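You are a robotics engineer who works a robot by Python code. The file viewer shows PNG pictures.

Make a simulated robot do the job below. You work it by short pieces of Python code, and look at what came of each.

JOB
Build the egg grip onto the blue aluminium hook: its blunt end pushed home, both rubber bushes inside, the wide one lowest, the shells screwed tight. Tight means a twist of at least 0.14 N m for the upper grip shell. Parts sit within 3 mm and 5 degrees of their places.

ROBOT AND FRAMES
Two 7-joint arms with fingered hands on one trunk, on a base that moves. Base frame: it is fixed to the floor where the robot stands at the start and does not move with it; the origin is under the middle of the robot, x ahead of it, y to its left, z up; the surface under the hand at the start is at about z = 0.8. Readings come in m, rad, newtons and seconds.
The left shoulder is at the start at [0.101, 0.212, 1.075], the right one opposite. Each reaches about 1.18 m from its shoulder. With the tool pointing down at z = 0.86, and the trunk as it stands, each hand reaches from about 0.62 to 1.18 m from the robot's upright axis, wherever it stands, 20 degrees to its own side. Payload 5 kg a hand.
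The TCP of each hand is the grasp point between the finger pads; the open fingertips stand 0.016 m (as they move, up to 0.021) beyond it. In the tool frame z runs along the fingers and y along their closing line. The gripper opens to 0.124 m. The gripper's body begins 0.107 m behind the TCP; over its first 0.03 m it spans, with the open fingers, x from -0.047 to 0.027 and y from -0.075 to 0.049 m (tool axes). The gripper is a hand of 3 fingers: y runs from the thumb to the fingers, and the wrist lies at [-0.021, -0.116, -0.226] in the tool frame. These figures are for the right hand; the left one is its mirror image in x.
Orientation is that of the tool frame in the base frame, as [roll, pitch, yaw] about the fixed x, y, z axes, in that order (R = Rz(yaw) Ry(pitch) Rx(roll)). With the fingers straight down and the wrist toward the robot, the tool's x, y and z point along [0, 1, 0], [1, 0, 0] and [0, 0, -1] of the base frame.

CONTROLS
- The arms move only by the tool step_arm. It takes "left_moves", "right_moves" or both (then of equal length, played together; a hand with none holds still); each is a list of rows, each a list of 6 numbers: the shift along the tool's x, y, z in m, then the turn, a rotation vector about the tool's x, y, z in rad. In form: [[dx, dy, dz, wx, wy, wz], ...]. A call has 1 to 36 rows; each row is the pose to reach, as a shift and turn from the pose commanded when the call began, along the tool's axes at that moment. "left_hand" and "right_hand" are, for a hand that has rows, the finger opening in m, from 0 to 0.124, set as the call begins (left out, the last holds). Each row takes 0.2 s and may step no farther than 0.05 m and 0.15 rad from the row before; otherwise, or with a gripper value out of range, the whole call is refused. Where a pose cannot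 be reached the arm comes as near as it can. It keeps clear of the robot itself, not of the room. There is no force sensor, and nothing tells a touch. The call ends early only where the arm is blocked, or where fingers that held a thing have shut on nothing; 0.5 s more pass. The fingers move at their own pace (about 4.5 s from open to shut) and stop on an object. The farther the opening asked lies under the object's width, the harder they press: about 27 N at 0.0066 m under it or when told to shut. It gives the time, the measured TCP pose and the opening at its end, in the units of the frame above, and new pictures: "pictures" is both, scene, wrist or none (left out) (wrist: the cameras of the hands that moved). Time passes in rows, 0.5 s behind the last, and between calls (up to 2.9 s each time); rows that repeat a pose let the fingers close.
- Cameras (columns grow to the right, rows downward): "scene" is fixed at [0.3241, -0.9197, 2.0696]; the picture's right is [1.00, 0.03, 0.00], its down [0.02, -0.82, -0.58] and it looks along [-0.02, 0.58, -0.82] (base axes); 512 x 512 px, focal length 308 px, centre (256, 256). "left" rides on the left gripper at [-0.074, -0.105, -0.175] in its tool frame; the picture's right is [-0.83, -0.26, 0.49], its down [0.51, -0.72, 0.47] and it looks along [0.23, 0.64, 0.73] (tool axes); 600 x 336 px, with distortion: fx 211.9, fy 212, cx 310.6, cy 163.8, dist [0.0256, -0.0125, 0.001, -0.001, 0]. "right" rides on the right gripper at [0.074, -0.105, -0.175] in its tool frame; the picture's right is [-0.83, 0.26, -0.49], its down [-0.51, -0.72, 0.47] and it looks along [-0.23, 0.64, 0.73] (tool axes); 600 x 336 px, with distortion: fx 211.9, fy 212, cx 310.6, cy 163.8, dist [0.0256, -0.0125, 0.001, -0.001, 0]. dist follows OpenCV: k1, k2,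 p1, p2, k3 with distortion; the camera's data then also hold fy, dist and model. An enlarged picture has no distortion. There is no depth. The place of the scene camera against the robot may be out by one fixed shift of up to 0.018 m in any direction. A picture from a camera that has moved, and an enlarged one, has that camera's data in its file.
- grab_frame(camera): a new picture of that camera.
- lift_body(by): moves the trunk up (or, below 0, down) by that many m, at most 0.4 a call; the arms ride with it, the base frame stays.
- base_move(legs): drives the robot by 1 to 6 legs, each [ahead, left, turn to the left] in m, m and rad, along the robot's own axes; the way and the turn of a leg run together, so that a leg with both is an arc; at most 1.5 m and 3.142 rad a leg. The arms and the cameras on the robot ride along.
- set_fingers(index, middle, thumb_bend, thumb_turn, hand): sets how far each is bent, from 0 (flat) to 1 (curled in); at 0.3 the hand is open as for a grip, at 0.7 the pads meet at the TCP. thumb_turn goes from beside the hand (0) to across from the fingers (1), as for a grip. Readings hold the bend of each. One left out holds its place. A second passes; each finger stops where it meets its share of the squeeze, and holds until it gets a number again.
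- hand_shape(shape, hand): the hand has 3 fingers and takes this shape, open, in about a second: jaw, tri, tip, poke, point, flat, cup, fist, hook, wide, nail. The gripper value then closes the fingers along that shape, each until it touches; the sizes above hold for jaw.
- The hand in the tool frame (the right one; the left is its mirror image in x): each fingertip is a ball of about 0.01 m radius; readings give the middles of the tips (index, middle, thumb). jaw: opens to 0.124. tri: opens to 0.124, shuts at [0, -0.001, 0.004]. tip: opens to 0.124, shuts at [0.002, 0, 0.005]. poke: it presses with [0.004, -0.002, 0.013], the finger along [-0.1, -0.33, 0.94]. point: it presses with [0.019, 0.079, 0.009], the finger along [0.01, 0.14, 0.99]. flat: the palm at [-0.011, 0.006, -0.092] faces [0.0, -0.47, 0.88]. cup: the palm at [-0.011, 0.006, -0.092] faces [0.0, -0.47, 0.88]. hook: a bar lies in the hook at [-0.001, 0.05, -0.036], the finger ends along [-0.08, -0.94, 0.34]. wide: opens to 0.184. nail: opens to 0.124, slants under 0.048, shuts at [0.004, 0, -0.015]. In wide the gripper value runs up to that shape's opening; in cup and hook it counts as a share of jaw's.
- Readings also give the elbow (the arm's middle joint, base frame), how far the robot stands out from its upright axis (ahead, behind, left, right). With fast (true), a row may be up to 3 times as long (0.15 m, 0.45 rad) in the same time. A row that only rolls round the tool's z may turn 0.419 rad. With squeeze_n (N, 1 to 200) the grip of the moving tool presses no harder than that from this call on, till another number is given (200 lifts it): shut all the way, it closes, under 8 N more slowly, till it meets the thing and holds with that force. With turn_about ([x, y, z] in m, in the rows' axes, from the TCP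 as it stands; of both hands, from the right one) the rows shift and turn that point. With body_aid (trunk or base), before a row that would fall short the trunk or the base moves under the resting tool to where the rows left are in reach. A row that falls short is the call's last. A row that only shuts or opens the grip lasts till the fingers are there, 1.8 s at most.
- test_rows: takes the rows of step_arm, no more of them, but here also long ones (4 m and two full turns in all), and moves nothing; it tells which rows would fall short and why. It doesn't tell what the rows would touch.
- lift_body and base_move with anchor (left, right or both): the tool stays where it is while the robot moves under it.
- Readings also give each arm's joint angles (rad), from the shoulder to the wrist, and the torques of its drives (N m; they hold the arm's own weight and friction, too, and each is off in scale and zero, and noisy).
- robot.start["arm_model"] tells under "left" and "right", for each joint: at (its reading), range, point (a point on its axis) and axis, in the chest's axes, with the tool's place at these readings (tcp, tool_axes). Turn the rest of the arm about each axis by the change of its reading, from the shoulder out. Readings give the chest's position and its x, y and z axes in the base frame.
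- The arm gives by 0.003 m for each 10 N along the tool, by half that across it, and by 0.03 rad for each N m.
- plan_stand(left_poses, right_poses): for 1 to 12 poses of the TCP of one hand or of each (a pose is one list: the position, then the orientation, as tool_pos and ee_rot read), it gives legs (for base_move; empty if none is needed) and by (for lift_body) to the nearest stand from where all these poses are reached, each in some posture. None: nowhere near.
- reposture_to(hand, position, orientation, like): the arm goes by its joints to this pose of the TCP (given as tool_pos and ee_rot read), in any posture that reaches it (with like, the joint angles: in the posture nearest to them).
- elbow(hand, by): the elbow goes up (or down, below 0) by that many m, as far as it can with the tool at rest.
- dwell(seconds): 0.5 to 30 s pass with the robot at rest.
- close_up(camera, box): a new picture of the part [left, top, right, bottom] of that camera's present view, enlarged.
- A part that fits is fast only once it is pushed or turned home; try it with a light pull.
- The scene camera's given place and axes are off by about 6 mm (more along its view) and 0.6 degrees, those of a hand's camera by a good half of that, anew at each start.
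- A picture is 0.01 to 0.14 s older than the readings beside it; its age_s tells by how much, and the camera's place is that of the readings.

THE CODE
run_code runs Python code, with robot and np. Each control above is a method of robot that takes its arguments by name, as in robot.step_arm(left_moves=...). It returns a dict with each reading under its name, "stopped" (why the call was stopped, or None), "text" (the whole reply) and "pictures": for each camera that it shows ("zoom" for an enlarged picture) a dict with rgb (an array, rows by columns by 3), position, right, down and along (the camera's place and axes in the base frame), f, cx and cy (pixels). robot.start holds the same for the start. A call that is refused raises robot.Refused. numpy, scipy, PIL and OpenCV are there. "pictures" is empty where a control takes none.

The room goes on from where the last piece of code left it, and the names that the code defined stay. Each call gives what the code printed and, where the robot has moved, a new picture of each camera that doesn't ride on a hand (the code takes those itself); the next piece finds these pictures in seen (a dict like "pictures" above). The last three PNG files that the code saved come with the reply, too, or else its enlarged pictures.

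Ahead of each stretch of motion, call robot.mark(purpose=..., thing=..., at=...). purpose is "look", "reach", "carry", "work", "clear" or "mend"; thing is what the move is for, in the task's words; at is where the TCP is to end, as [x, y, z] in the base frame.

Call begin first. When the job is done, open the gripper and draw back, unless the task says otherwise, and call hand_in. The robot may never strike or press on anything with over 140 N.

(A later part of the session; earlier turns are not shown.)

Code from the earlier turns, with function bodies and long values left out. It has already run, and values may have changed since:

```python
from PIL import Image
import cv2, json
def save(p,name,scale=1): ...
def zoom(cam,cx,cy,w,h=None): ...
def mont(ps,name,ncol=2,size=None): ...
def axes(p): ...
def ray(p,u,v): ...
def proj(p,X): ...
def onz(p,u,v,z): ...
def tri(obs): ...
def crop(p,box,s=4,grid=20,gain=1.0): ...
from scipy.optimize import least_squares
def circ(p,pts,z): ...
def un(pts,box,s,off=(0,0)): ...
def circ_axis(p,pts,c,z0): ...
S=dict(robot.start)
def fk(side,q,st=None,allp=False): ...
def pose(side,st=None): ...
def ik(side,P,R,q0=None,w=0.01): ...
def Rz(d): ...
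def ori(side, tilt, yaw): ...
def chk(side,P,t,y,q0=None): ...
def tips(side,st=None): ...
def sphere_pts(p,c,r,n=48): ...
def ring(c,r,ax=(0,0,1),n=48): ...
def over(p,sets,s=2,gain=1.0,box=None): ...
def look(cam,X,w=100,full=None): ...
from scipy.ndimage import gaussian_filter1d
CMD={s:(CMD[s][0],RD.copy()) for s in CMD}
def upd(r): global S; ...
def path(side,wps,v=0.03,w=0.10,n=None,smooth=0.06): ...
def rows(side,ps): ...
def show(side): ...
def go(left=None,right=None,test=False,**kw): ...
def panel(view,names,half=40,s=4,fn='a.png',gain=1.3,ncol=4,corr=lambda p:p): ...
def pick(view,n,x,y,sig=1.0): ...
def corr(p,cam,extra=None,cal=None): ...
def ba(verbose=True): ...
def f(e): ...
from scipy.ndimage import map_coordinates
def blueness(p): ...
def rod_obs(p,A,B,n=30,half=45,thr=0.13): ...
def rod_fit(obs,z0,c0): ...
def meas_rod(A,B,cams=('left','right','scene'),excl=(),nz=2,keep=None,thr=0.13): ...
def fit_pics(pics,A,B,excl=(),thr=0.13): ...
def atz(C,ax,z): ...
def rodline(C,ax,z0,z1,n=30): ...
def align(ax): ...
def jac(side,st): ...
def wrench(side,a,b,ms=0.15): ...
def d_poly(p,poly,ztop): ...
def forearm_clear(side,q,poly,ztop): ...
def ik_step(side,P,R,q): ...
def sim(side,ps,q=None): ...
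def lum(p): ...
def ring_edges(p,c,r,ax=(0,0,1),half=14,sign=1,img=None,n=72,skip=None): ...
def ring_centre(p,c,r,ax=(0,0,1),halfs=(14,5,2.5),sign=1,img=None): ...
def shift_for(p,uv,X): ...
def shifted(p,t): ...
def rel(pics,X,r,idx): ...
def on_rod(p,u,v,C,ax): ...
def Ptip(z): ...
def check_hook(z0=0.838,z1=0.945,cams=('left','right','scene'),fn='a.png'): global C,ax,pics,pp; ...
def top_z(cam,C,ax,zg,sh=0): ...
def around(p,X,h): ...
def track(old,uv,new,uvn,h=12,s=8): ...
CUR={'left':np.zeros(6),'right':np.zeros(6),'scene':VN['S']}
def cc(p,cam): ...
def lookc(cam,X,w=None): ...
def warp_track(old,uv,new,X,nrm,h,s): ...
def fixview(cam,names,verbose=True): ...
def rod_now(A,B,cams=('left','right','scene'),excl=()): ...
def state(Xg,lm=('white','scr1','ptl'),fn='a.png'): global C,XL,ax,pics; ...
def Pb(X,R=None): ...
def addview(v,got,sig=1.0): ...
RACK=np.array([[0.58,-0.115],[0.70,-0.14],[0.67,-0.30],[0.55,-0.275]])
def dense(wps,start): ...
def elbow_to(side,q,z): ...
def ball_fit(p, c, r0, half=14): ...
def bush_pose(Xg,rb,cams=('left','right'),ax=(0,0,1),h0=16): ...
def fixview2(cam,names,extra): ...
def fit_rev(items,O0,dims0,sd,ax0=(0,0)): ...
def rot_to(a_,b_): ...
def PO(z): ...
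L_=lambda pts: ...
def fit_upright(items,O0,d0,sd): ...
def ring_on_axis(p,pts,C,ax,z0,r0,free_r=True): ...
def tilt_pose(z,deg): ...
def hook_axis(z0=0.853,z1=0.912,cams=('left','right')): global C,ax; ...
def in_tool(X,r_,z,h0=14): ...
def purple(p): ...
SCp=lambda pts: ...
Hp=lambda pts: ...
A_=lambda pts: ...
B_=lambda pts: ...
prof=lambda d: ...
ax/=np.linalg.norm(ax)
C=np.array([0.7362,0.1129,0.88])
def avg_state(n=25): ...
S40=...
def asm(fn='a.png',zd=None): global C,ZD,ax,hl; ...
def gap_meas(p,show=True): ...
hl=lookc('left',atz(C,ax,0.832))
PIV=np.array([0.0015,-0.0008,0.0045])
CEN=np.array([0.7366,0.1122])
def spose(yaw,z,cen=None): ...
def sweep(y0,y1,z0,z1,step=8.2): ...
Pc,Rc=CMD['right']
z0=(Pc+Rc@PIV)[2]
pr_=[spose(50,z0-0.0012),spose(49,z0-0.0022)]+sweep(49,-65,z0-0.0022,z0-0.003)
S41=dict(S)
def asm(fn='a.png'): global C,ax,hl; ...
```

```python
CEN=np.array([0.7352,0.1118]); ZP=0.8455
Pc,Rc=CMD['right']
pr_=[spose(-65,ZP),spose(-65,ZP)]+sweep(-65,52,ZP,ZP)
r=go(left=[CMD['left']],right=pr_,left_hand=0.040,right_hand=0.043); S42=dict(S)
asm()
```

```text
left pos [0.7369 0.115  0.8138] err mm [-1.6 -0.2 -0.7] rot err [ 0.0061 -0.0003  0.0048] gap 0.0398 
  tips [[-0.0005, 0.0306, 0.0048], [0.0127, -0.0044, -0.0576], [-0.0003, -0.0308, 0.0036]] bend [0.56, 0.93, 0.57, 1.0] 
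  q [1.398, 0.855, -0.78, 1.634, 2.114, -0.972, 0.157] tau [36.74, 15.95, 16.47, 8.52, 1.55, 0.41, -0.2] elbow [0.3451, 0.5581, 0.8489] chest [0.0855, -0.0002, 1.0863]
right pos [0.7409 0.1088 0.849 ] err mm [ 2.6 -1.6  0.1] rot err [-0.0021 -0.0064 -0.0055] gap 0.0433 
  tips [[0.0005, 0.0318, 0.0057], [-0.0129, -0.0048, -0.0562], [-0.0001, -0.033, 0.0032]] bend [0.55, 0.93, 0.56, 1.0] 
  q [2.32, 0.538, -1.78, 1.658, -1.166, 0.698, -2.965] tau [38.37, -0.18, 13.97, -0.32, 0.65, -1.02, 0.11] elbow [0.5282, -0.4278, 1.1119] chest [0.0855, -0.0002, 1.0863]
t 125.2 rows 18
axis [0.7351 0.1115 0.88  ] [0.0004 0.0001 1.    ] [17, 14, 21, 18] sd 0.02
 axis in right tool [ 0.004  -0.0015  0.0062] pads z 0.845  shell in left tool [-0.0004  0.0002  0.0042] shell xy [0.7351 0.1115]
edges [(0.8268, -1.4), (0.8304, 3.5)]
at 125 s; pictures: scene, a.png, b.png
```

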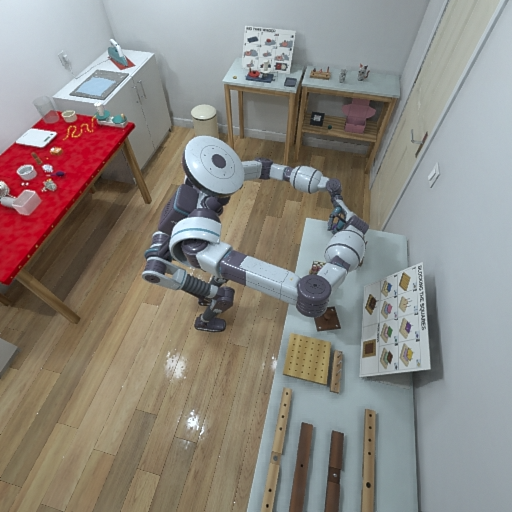

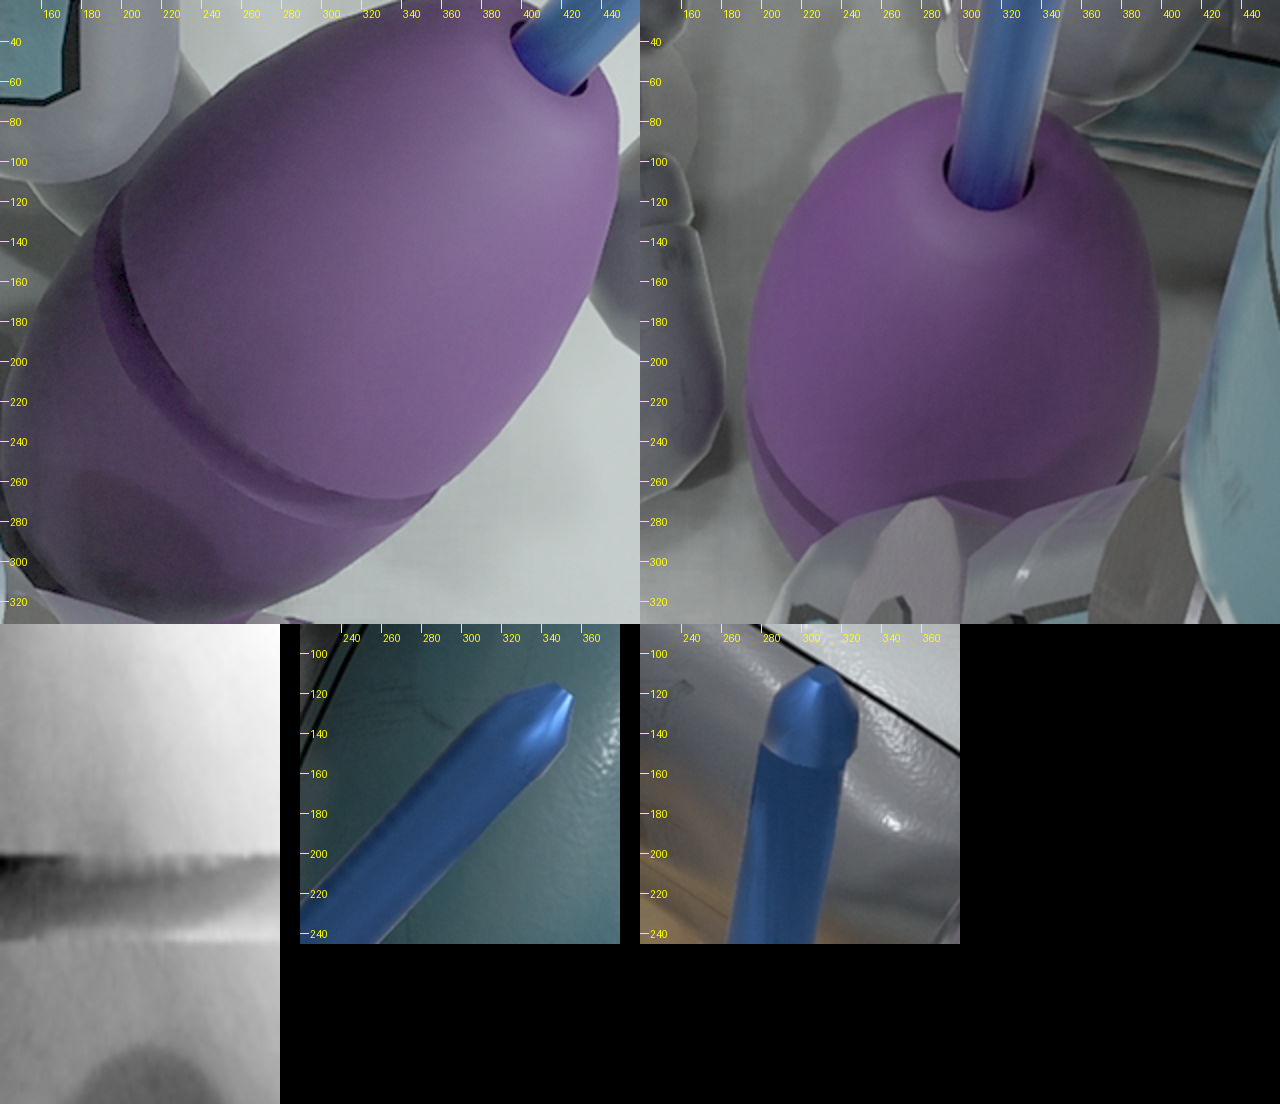

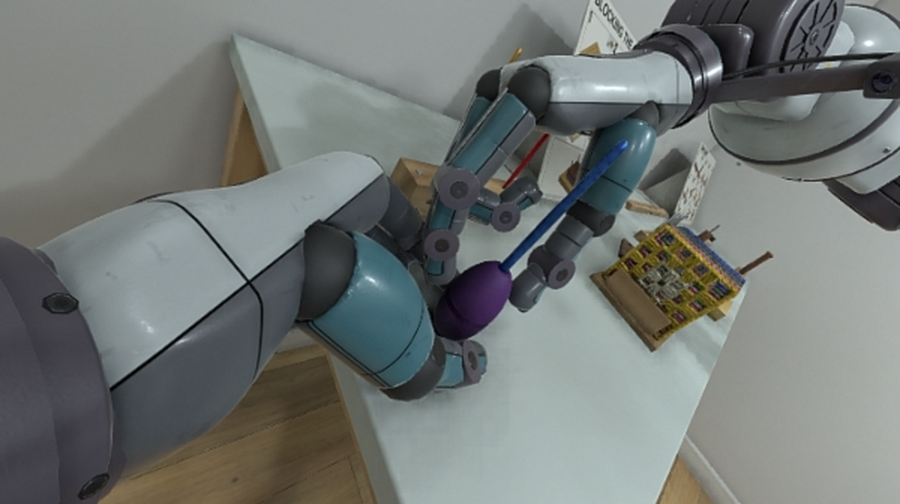

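```python
def stroke(y0,y1,dz,sq,close_left=False,hold=3,cen1=None):
    global ZP
    P,R=pose('right'); Pc,Rc=CMD['right']; zp=(P+R@PIV)[2]
    e=(atz(C,ax,zp)-(P+R@PIV))[:2]; e=np.clip(e,-0.004,0.004)*0.85; c0=(Pc+Rc@PIV)[:2]+e; c1=CEN if cen1 is None else cen1
    ps=[spose(y0,ZP,c0)]*hold
    n=int(np.ceil(abs(y1-y0)/8.2))+1; v=np.ones(n); v[0]=v[-1]=0.5; s=np.cumsum(v)/v.sum()
    ps+=[spose(y0+(y1-y0)*u,ZP-0.0008*min(1,u*6)-dz*u,c0+(c1-c0)*min(1,u*3)) for u in s]
    robot.mark(purpose='work',thing='upper grip shell',at=ps[-1][0].tolist())
    kw=dict(left=[CMD['left']],left_hand=0.0) if close_left else {}
    return go(right=ps,right_hand=0.0,squeeze_n=sq,**kw)
CEN=np.array([0.7347,0.1118])
r=stroke(52,-65,0.0007,8,True); S43=dict(S); print(wrench('left',S42,S43)); asm()
```

```text
left pos [0.7369 0.1149 0.8134] err mm [-1.6 -0.3 -1.1] rot err [ 0.0079 -0.0013  0.0048] gap 0.0281 
  tips [[-0.0018, 0.0227, 0.0047], [0.013, -0.0031, -0.0708], [0.0001, -0.0252, 0.0028]] bend [0.6, 1.0, 0.6, 1.0] 
  q [1.393, 0.852, -0.782, 1.627, 2.115, -0.972, 0.15] tau [38.02, 15.64, 17.55, 9.19, 1.98, 0.36, -0.06] elbow [0.3498, 0.5551, 0.8518] chest [0.0855, 0.0006, 1.09]
right pos [0.7328 0.109  0.8483] err mm [ 0.7 -0.7  0.9] rot err [ 0.0015 -0.0045 -0.0016] gap 0.0275 
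  tips [[0.0025, 0.0208, 0.0045], [-0.0118, -0.0035, -0.0716], [0.0007, -0.0259, 0.0023]] bend [0.62, 1.0, 0.6, 1.0] 
  q [2.449, 0.164, -1.89, 1.855, -1.993, 1.749, -0.182] tau [33.89, 4.32, 12.01, -0.9, -0.61, 0.7, 0.1] elbow [0.5684, -0.2581, 1.1796] chest [0.0855, 0.0006, 1.09]
t 129.4 rows 19
(array([ 0.67, -0.14, -2.1 , -0.04, -0.04,  0.01]), array([0.65, 0.75, 0.52, 0.13, 0.09, 0.14]))
axis [0.7364 0.1082 0.88  ] [0.0089 0.0006 1.    ] [17, 16, 19, 20] sd 0.02
 axis in right tool [0.0014 0.0021 0.0033] pads z 0.8459  shell in left tool [-0.002   0.0024  0.0061] shell xy [0.7358 0.1082]
edges [(0.8205, 0.8), (0.824, -1.1), (0.8252, -0.8), (0.8278, 3.0)]
at 129 s; pictures: scene, a.png, b.png
```

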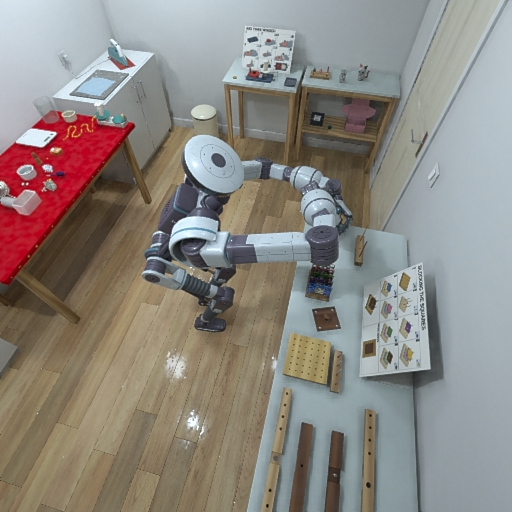

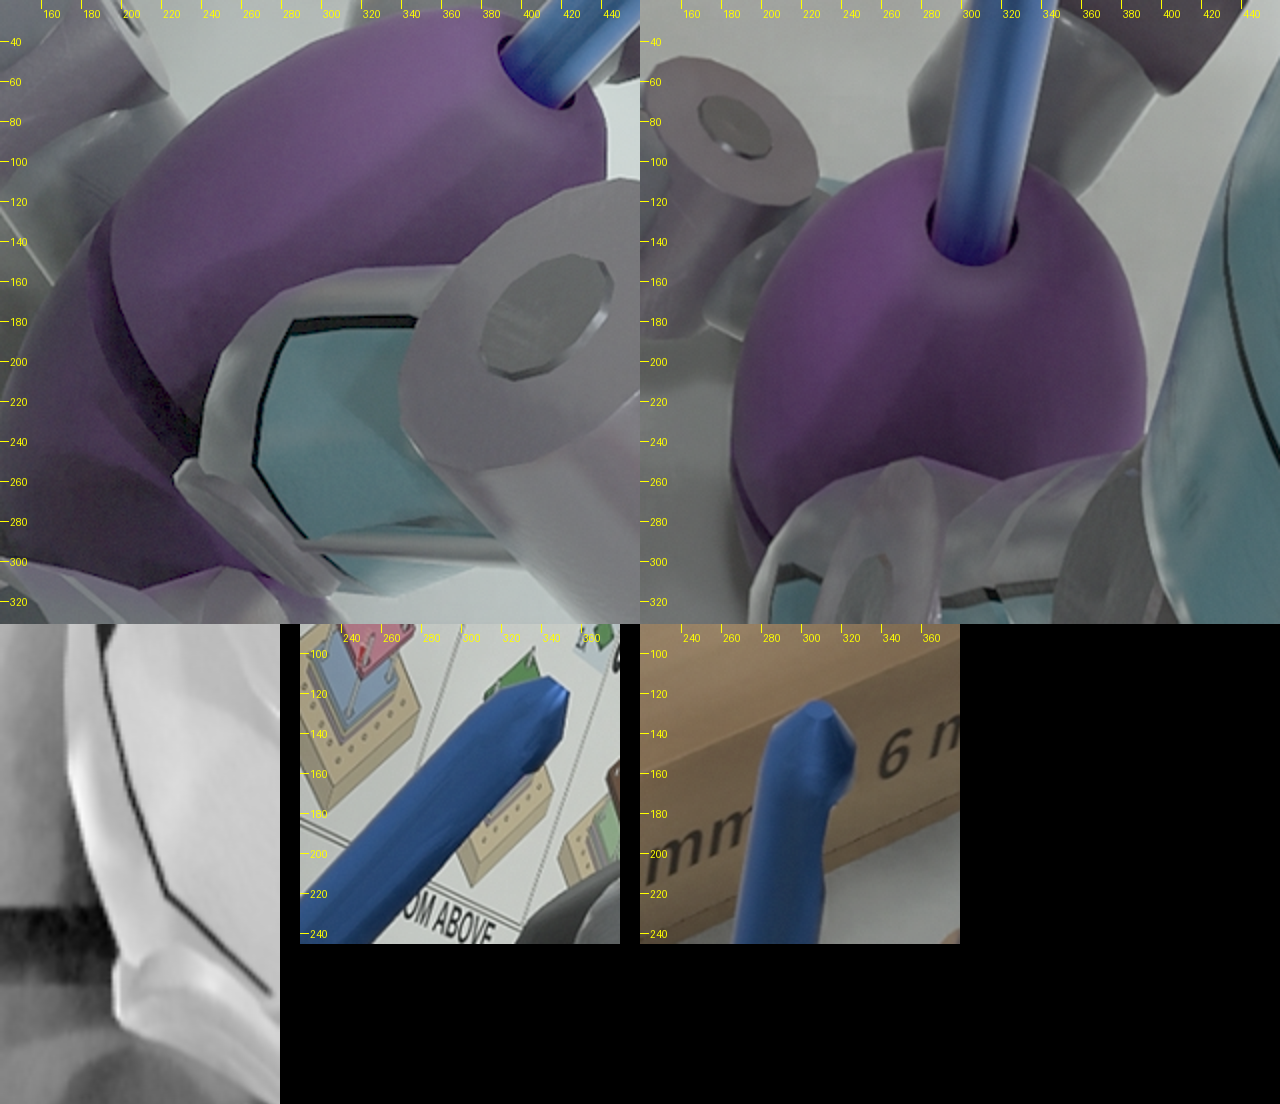

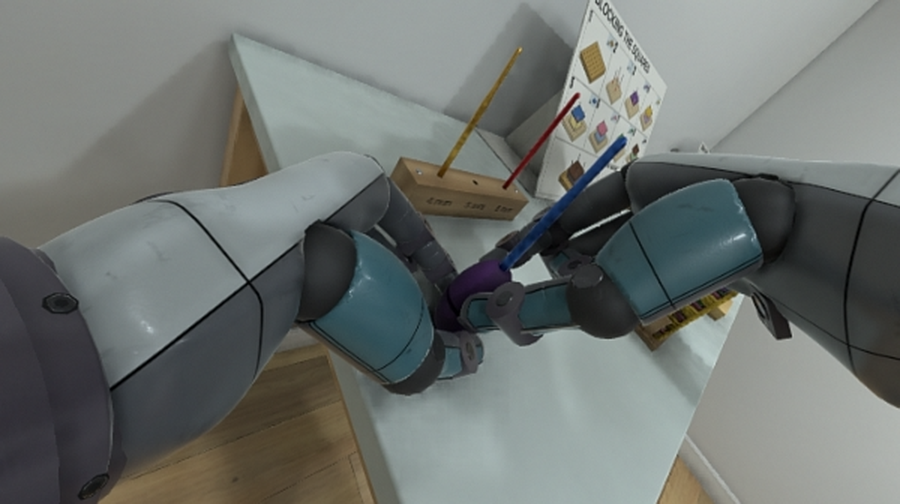

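```python
def back(y0,y1,dzp=-0.0004):
    global ZP
    ZP+=dzp; Pc,Rc=CMD['right']; c0=(Pc+Rc@PIV)[:2]; c1=CEN+[-0.0015,0.001]
    n=int(np.ceil(abs(y1-y0)/8.2))+1; v=np.ones(n); v[0]=v[-1]=0.5; s=np.cumsum(v)/v.sum()
    ps=[spose(y0,ZP,c0)]*2+[spose(y0+(y1-y0)*u,ZP,c0+(c1-c0)*u) for u in s]
    robot.mark(purpose='work',thing='upper grip shell',at=ps[-1][0].tolist())
    return go(right=ps,right_hand=0.042)
r=back(-65,50); asm()
for k in range(2):
    if r['stopped'] or ax[2]<0.9965: break
    r=stroke(50,-65,0.0005,8)
    if r['stopped']: break
    r=back(-65,50); asm()
```

```text
right pos [0.738  0.1103 0.8486] err mm [ 1.8 -1.   0.1] rot err [-0.0011 -0.0021 -0.0017] gap 0.0418 
  tips [[0.0014, 0.0307, 0.0053], [-0.0117, -0.004, -0.0564], [0.0, -0.0312, 0.0031]] bend [0.55, 0.93, 0.56, 1.0] 
  q [2.347, 0.536, -1.822, 1.677, -1.173, 0.656, -2.918] tau [37.6, 0.58, 13.56, -0.83, 0.63, -1.06, 0.04] elbow [0.5266, -0.4263, 1.1234] chest [0.0856, -0.0008, 1.087]
t 133.4 rows 18
axis [0.7349 0.1123 0.88  ] [-0.0009 -0.0061  1.    ] [18, 14, 20, 18] sd 0.09
 axis in right tool [ 0.002  -0.0003  0.0048] pads z 0.8451  shell in left tool [-0.0006 -0.0009  0.0034] shell xy [0.7349 0.1127]
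edges [(0.821, -1.4), (0.8285, -1.4), (0.8316, 4.5)]
right pos [0.7335 0.1091 0.8472] err mm [ 1.4 -0.6 -0. ] rot err [ 0.002  -0.0009 -0.0057] gap 0.0271 
  tips [[0.0016, 0.0212, 0.0049], [-0.0122, -0.0025, -0.071], [0.0007, -0.0275, 0.0028]] bend [0.62, 1.0, 0.59, 1.0] 
  q [2.475, 0.155, -1.911, 1.852, -1.967, 1.728, -0.175] tau [35.39, 3.35, 11.19, -1.53, -0.45, 0.55, 0.04] elbow [0.5669, -0.2529, 1.1891] chest [0.0852, -0.0009, 1.0875]
t 138.5 rows 19
right pos [0.7386 0.1121 0.8502] err mm [2.4 0.8 2.1] rot err [-0.0036 -0.0066  0.0019] gap 0.0408 
  tips [[0.0009, 0.0306, 0.0046], [-0.0133, -0.0043, -0.0568], [0.0, -0.0317, 0.0032]] bend [0.55, 0.93, 0.57, 1.0] 
  q [2.36, 0.532, -1.838, 1.677, -1.159, 0.648, -2.927] tau [36.8, -0.79, 13.82, -1.2, 0.68, -0.93, 0.13] elbow [0.5264, -0.4258, 1.1298] chest [0.0854, -0.0006, 1.0869]
t 143.5 rows 18
axis [0.7339 0.1105 0.88  ] [-0.0152 -0.0116  0.9998] [18, 13, 21, 17] sd 0.03
 axis in right tool [ 0.0009 -0.0036  0.0041] pads z 0.8468  shell in left tool [-0.0011 -0.0006  0.0049] shell xy [0.7349 0.1113]
edges [(0.8303, 6.3)]
right pos [0.7338 0.1098 0.8479] err mm [1.7 0.1 1.1] rot err [-0.0001 -0.0074  0.0021] gap 0.0275 
  tips [[0.0022, 0.0224, 0.005], [-0.0123, -0.0017, -0.071], [0.0, -0.0264, 0.0031]] bend [0.61, 1.0, 0.6, 1.0] 
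  q [2.505, 0.152, -1.923, 1.859, -1.953, 1.712, -0.169] tau [33.94, 5.99, 10.57, -2.56, -0.64, 1.0, 0.22] elbow [0.5648, -0.2489, 1.1942] chest [0.0867, -0.0009, 1.0816]
t 147.8 rows 19
right pos [0.7389 0.1125 0.8465] err mm [ 2.7  1.2 -1.2] rot err [ 0.0018 -0.0072 -0.0042] gap 0.042 
  tips [[0.0008, 0.0305, 0.0045], [-0.0121, -0.0036, -0.0572], [0.0, -0.0319, 0.0039]] bend [0.55, 0.93, 0.56, 1.0] 
  q [2.37, 0.534, -1.838, 1.681, -1.159, 0.644, -2.918] tau [38.37, -1.54, 14.33, -0.59, 0.66, -0.98, 0.01] elbow [0.5294, -0.4257, 1.1242] chest [0.0865, -0.0008, 1.0817]
t 153.0 rows 18
axis [0.7363 0.112  0.88  ] [0.0205 0.0182 0.9996] [17, 14, 18, 18] sd 0.02
 axis in right tool [ 0.0001 -0.0031  0.0041] pads z 0.8428  shell in left tool [-0.0016 -0.0003  0.0049] shell xy [0.735  0.1108]
edges [(0.8308, 6.6)]
at 153 s; pictures: scene, a.png, b.png
```

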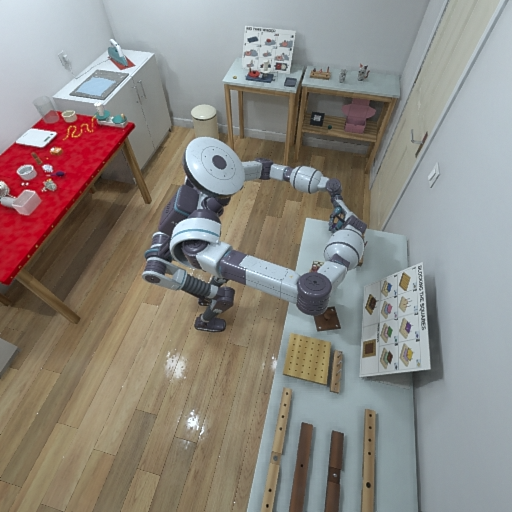

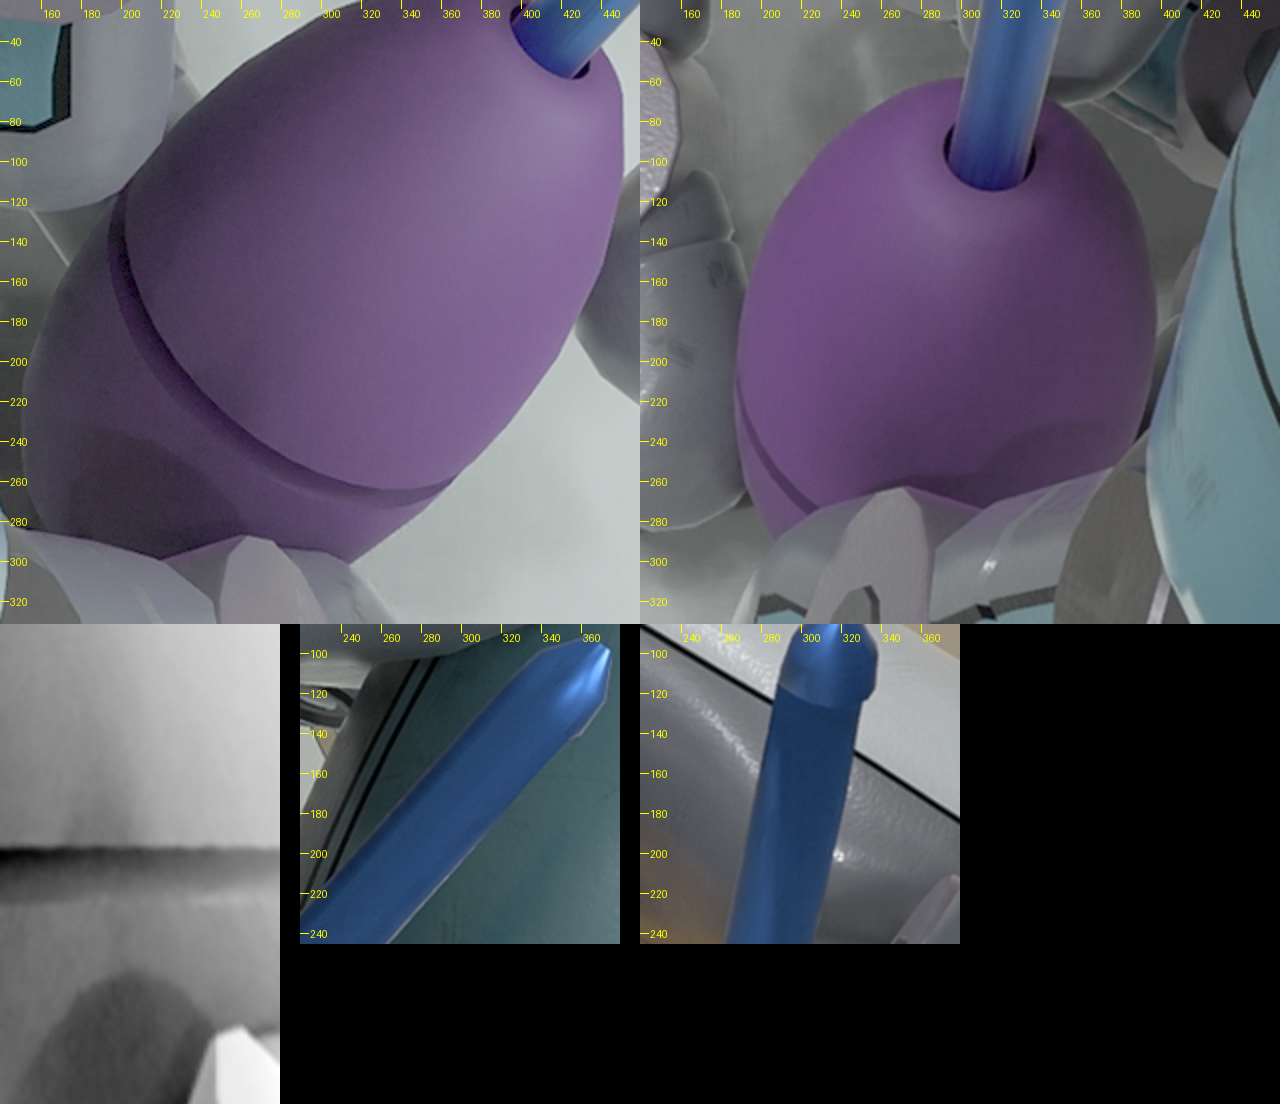

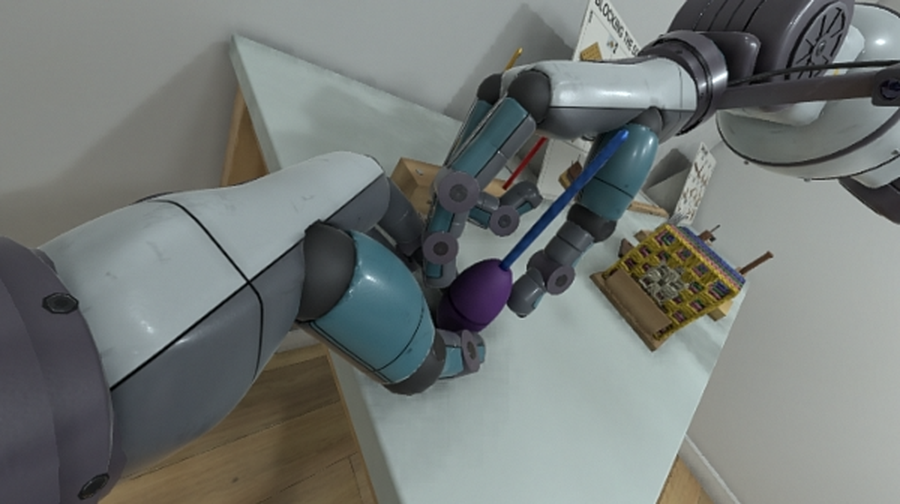

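```python
for k in range(3):
    if r['stopped'] or ax[2]<0.9965: break
    r=stroke(50,-65,0.0005,8)
    if r['stopped']: break
    print('left load',wrench('left',S42,S)[0])
    r=back(-65,50,0.0); asm()
```

```text
right pos [0.7335 0.1089 0.8467] err mm [ 1.4 -0.8  0.3] rot err [ 0.0006 -0.0005 -0.0062] gap 0.0265 
  tips [[0.002, 0.0218, 0.0055], [-0.012, -0.0033, -0.0709], [-0.0004, -0.0259, 0.0033]] bend [0.61, 1.0, 0.6, 1.0] 
  q [2.471, 0.161, -1.888, 1.855, -1.97, 1.749, -0.182] tau [35.08, 4.13, 11.52, -2.18, -0.61, 0.67, 0.06] elbow [0.5673, -0.2557, 1.181] chest [0.0868, -0.0007, 1.0812]
t 157.2 rows 19
left load [ 0.37  0.71 -1.52 -0.   -0.03  0.01]
right pos [0.739  0.1088 0.8476] err mm [ 2.8 -2.5 -0.1] rot err [-0.0017 -0.0042  0.0019] gap 0.0436 
  tips [[0.0009, 0.0315, 0.0052], [-0.0134, -0.0037, -0.0571], [-0.0009, -0.0319, 0.0039]] bend [0.56, 0.93, 0.56, 1.0] 
  q [2.358, 0.538, -1.82, 1.681, -1.169, 0.66, -2.918] tau [38.88, -0.9, 13.3, -1.06, 0.62, -1.06, 0.12] elbow [0.5273, -0.4255, 1.122] chest [0.0865, -0.0007, 1.0814]
t 161.2 rows 18
axis [0.7366 0.1115 0.88  ] [ 0.0166 -0.0022  0.9999] [17, 14, 20, 18] sd 0.03
 axis in right tool [0.002  0.0002 0.0055] pads z 0.8435  shell in left tool [-0.0014  0.0011  0.0047] shell xy [0.7355 0.1117]
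edges [(0.8312, 7.1)]
right pos [0.7331 0.1086 0.8462] err mm [ 1.  -1.1 -0.2] rot err [ 0.0037 -0.0023 -0.0032] gap 0.0289 
  tips [[0.0016, 0.0227, 0.0051], [-0.0136, -0.0021, -0.0706], [-0.0006, -0.0261, 0.0039]] bend [0.61, 1.0, 0.61, 1.0] 
  q [2.498, 0.155, -1.906, 1.859, -1.955, 1.728, -0.175] tau [34.81, 4.95, 11.52, -1.41, -0.65, 0.68, 0.09] elbow [0.566, -0.254, 1.1863] chest [0.0867, -0.0002, 1.0789]
t 165.4 rows 19
left load [ 0.36 -0.88 -0.4  -0.   -0.01  0.02]
right pos [0.7378 0.1102 0.8478] err mm [ 1.6 -1.1  0.1] rot err [ 0.0024 -0.005   0.0002] gap 0.0416 
  tips [[0.0, 0.0312, 0.0046], [-0.0117, -0.004, -0.0574], [-0.0005, -0.032, 0.0048]] bend [0.55, 0.93, 0.57, 1.0] 
  q [2.367, 0.538, -1.833, 1.682, -1.161, 0.651, -2.92] tau [38.41, -0.04, 14.0, -0.29, 0.65, -1.06, 0.13] elbow [0.5263, -0.4258, 1.1264] chest [0.0865, -0.0002, 1.0833]
t 169.5 rows 18
axis [0.7357 0.1123 0.88  ] [ 0.0121 -0.0072  0.9999] [17, 15, 20, 18] sd 0.03
 axis in right tool [0.0014 0.0002 0.0054] pads z 0.8434  shell in left tool [-0.001  -0.0016  0.0039] shell xy [0.7349 0.1128]
edges [(0.8303, -1.9), (0.8311, -1.7), (0.8321, 6.5)]
right pos [0.7349 0.1105 0.8466] err mm [2.8 0.8 0.2] rot err [-0.0006 -0.0043  0.0026] gap 0.0322 
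  tips [[0.0024, 0.023, 0.0039], [-0.0123, -0.0036, -0.0704], [-0.0013, -0.0247, 0.0029]] bend [0.61, 1.0, 0.6, 1.0] 
  q [2.499, 0.15, -1.922, 1.857, -1.955, 1.716, -0.173] tau [35.68, 4.95, 11.02, -2.64, -0.74, 1.07, 0.15] elbow [0.5632, -0.2539, 1.1911] chest [0.0862, 0.0002, 1.0839]
t 174.5 rows 19
left load [ 1.87 -1.67 -1.53 -0.11 -0.03  0.01]
right pos [0.7369 0.1106 0.8478] err mm [ 0.7 -0.7  0.1] rot err [-0.0026 -0.0009  0.0032] gap 0.0408 
  tips [[0.0009, 0.0306, 0.0053], [-0.0121, -0.0042, -0.0569], [0.0001, -0.0318, 0.0028]] bend [0.55, 0.93, 0.55, 1.0] 
  q [2.379, 0.531, -1.847, 1.679, -1.14, 0.648, -2.93] tau [38.42, -0.19, 14.0, -1.02, 0.66, -0.91, 0.18] elbow [0.5294, -0.4252, 1.1271] chest [0.0879, 0.0003, 1.0798]
t 178.5 rows 18
axis [0.7359 0.1118 0.88  ] [ 0.006  -0.0083  0.9999] [17, 14, 20, 18] sd 0.04
 axis in right tool [0.0002 0.0004 0.0039] pads z 0.8443  shell in left tool [-0.0008 -0.0001  0.0043] shell xy [0.7355 0.1124]
edges [(0.8295, -2.9), (0.8308, 5.6)]
at 179 s; pictures: scene, a.png, b.png
```

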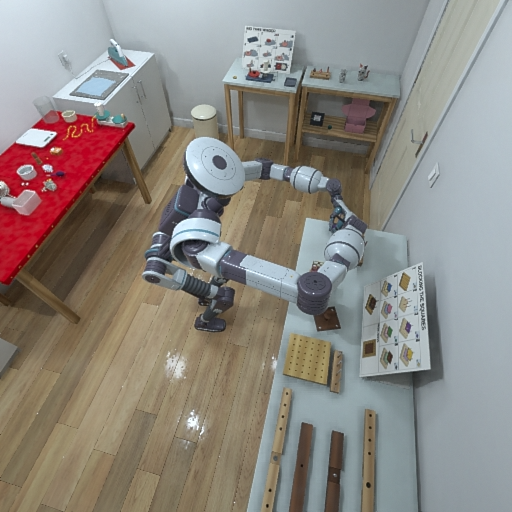

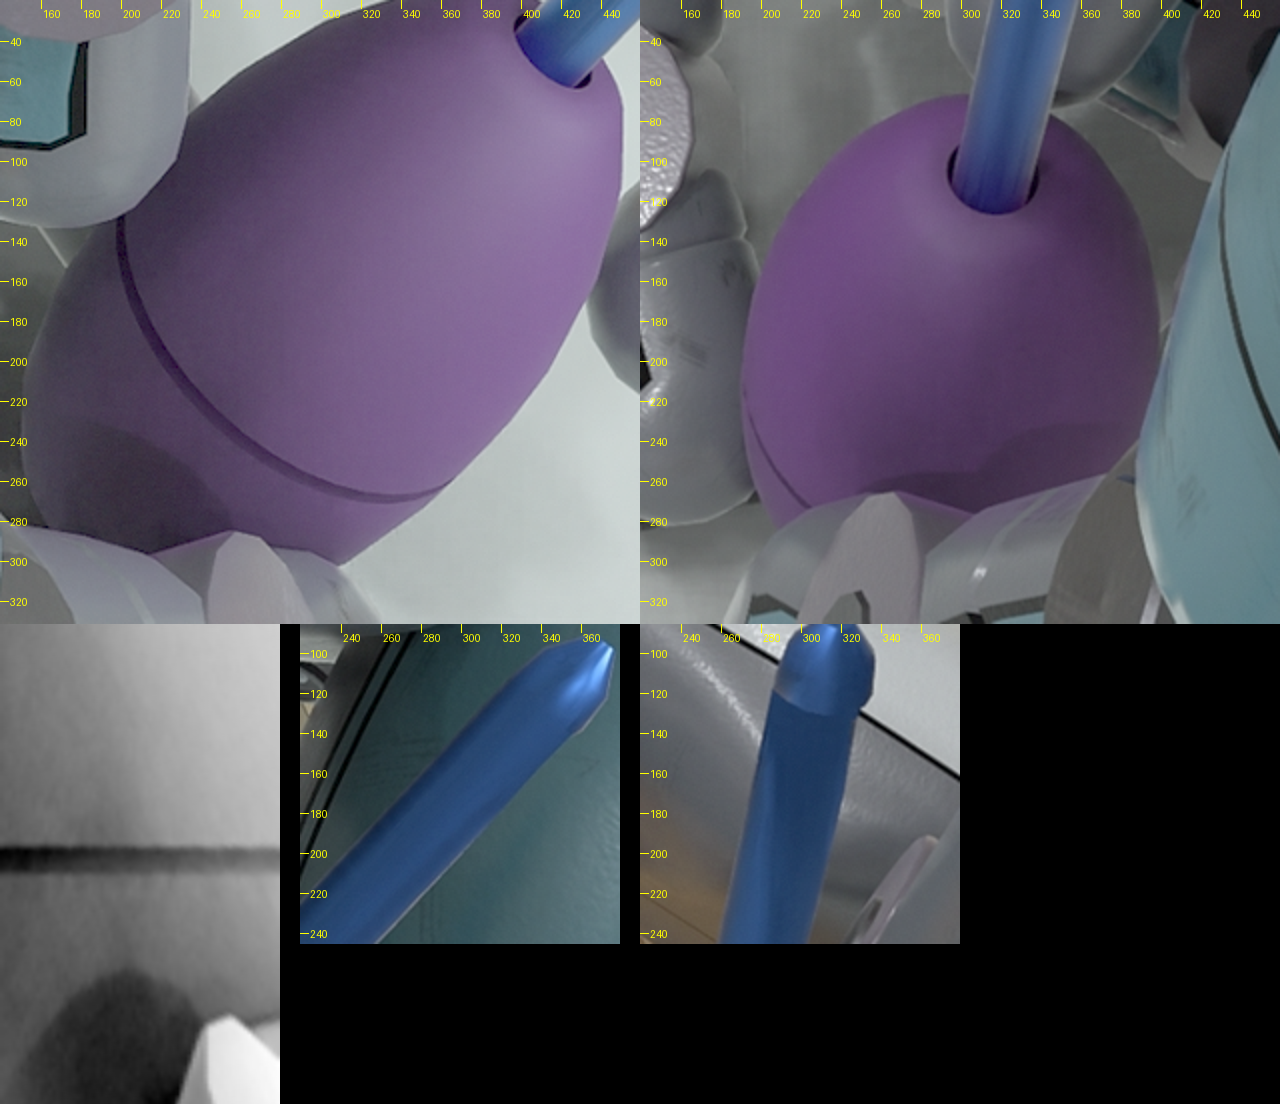

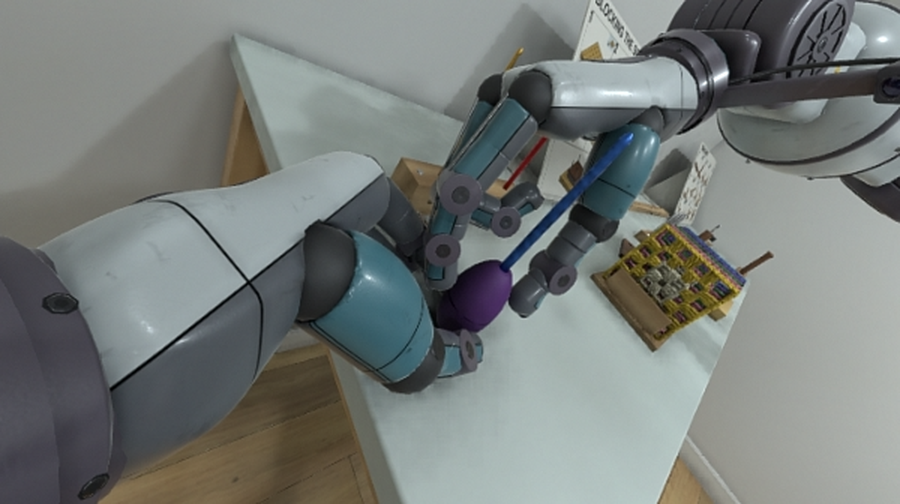

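```python
import inspect
print(pose('left')[0], pose('right')[0])
asm()
```

```text
[0.7377 0.116  0.8151] [0.7369 0.1106 0.8478]
axis [0.7359 0.1118 0.88  ] [ 0.0057 -0.0087  0.9999] [17, 14, 20, 18] sd 0.07
 axis in right tool [0.0003 0.0004 0.0039] pads z 0.8443  shell in left tool [-0.0008 -0.0001  0.0043] shell xy [0.7356 0.1124]
edges [(0.8295, -2.9), (0.8308, 5.6)]
at 179 s; pictures: a.png, b.png
```

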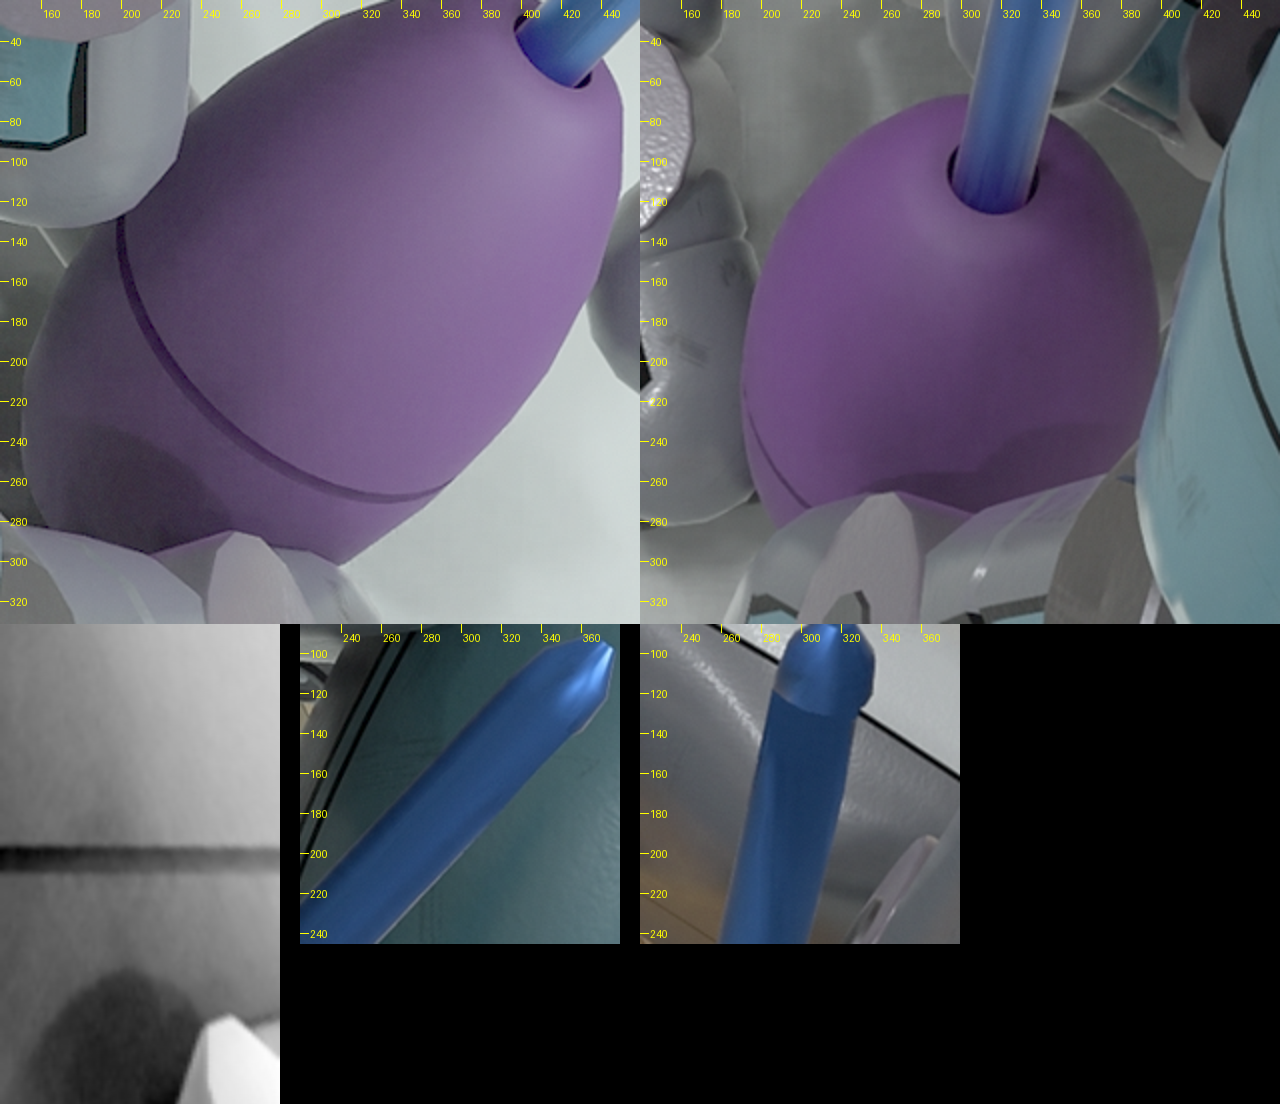

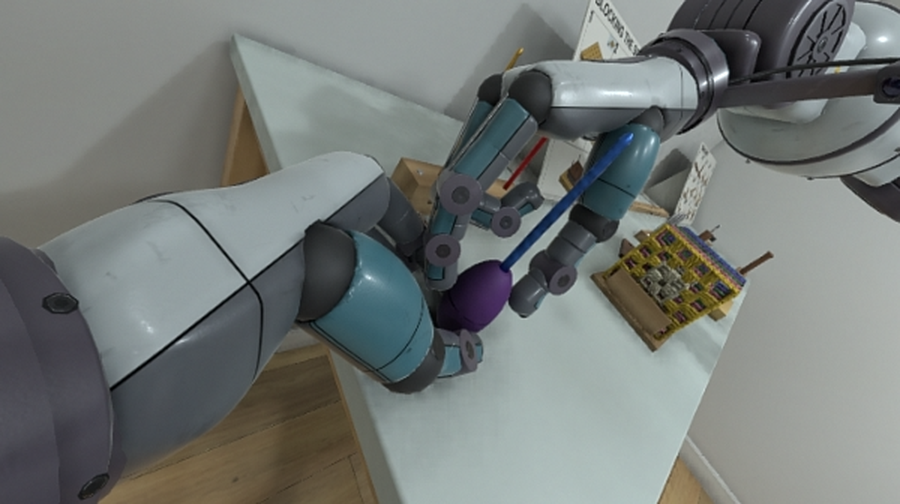

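```python
Sa=dict(S)
r=stroke(50,-65,0.0005,8)
Sb=dict(S)
print('left wrench vs before',wrench('left',Sa,Sb))
hl2=lookc('left',atz(C,ax,0.832)); ht2=lookc('left',atz(C,ax,0.948))
g=gap_meas(hl2)
M=np.zeros((624,1280,3),np.uint8)
M[:624,:640]=crop(hl2,(140,20,460,332),2,20,2.0); M[:480,640:920]=g; M[:320,940:1260]=crop(ht2,(220,86,380,246),2,20,1.3)
Image.fromarray(M).save('a.png')
save(robot.grab_frame(camera='left')['pictures']['left'],'b.png',1.5)
print([k for k in S.keys()])
```

```text
right pos [0.7345 0.1088 0.847 ] err mm [ 2.4 -0.9  0.6] rot err [ 0.002   0.0013 -0.0002] gap 0.027 
  tips [[0.0021, 0.0216, 0.0052], [-0.0124, -0.0037, -0.0696], [-0.0002, -0.0258, 0.0039]] bend [0.62, 1.0, 0.61, 1.0] 
  q [2.473, 0.161, -1.901, 1.855, -1.97, 1.735, -0.18] tau [35.45, 4.25, 10.87, -1.94, -0.82, 0.64, 0.13] elbow [0.567, -0.2547, 1.1851] chest [0.0851, 0.001, 1.0849]
t 182.8 rows 19
left wrench vs before (array([ 0.51, -0.82, -1.58, -0.11, -0.01, -0.07]), array([0.65, 0.75, 0.52, 0.13, 0.09, 0.14]))
edges [(0.8234, 1.2), (0.8256, 0.6), (0.8308, -1.3), (0.8317, 2.0)]
['stopped', 'text', 'clock', 'left_tool_pos', 'left_ee_rot', 'left_finger_gap', 'left_shape', 'left_bend', 'left_fingertips', 'left_joint angles', 'left_joint torques', 'left_elbow', 'right_tool_pos', 'right_ee_rot', 'right_finger_gap', 'right_shape', 'right_bend', 'right_fingertips', 'right_joint angles', 'right_joint torques', 'right_elbow', 'trunk travel left (down, up)', 'robot x, y, heading', 'stands out', 'chest position', 'chest axes', 'pictures', 'arm_model', "left joints allow a turn about the tool's z of", "right joints allow a turn about the tool's z of", 'stopped in row 3 (right hand)']
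at 183 s; pictures: scene, a.png, b.png
```

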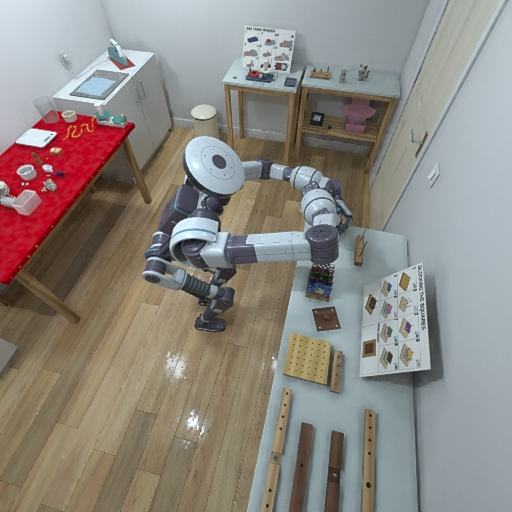

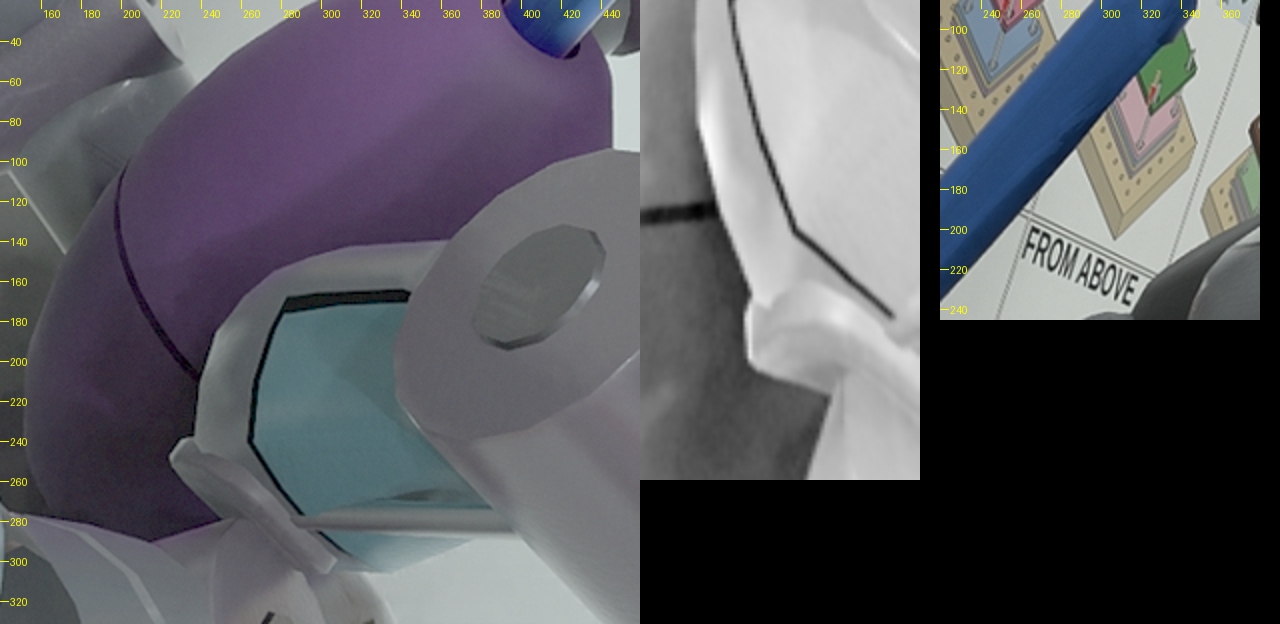

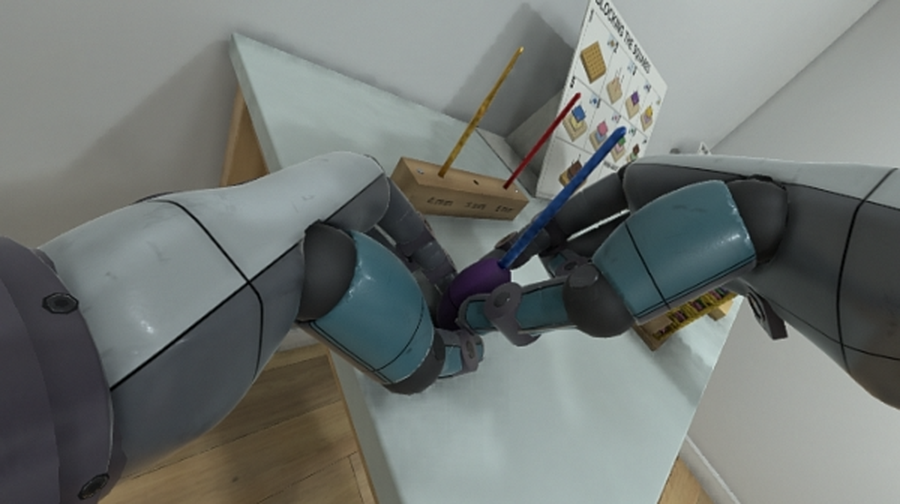

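```python
TL=tips('left'); TR=tips('right')
print(TL); print(TR)
for i in (0,2):
    for j in (0,2):
        print(i,j,np.linalg.norm(TL[i]-TR[j]), TR[j]-TL[i])
print(S['left_finger_gap'],S['right_finger_gap'])
print(CMD['left'][0],pose('left')[0],CMD['right'][0],pose('right')[0],PIV,ZP)
pr=lookc('right',atz(C,ax,0.832))
save(pr,'a.png',2)
save(robot.grab_frame(camera='right')['pictures']['right'],'b.png',1.5)
```

```text
[[0.7537 0.1    0.814 ]
 [0.7698 0.1764 0.8342]
 [0.7155 0.1245 0.8151]]
[[0.7473 0.091  0.8431]
 [0.6962 0.0949 0.9049]
 [0.7249 0.1328 0.8434]]
0 0 0.031146621991601765 [-0.0063 -0.009   0.0291]
0 2 0.052635968002933346 [-0.0287  0.0328  0.0295]
2 0 0.0541066360575898 [ 0.0318 -0.0336  0.0281]
2 2 0.03102300906295627 [0.0094 0.0083 0.0284]
0.028 0.027
[0.7385 0.1152 0.8145] [0.7376 0.1156 0.8147] [0.7321 0.1097 0.8464] [0.7345 0.1088 0.847 ] [ 0.0015 -0.0008  0.0045] 0.8443000000000002
at 183 s; pictures: a.png, b.png
```

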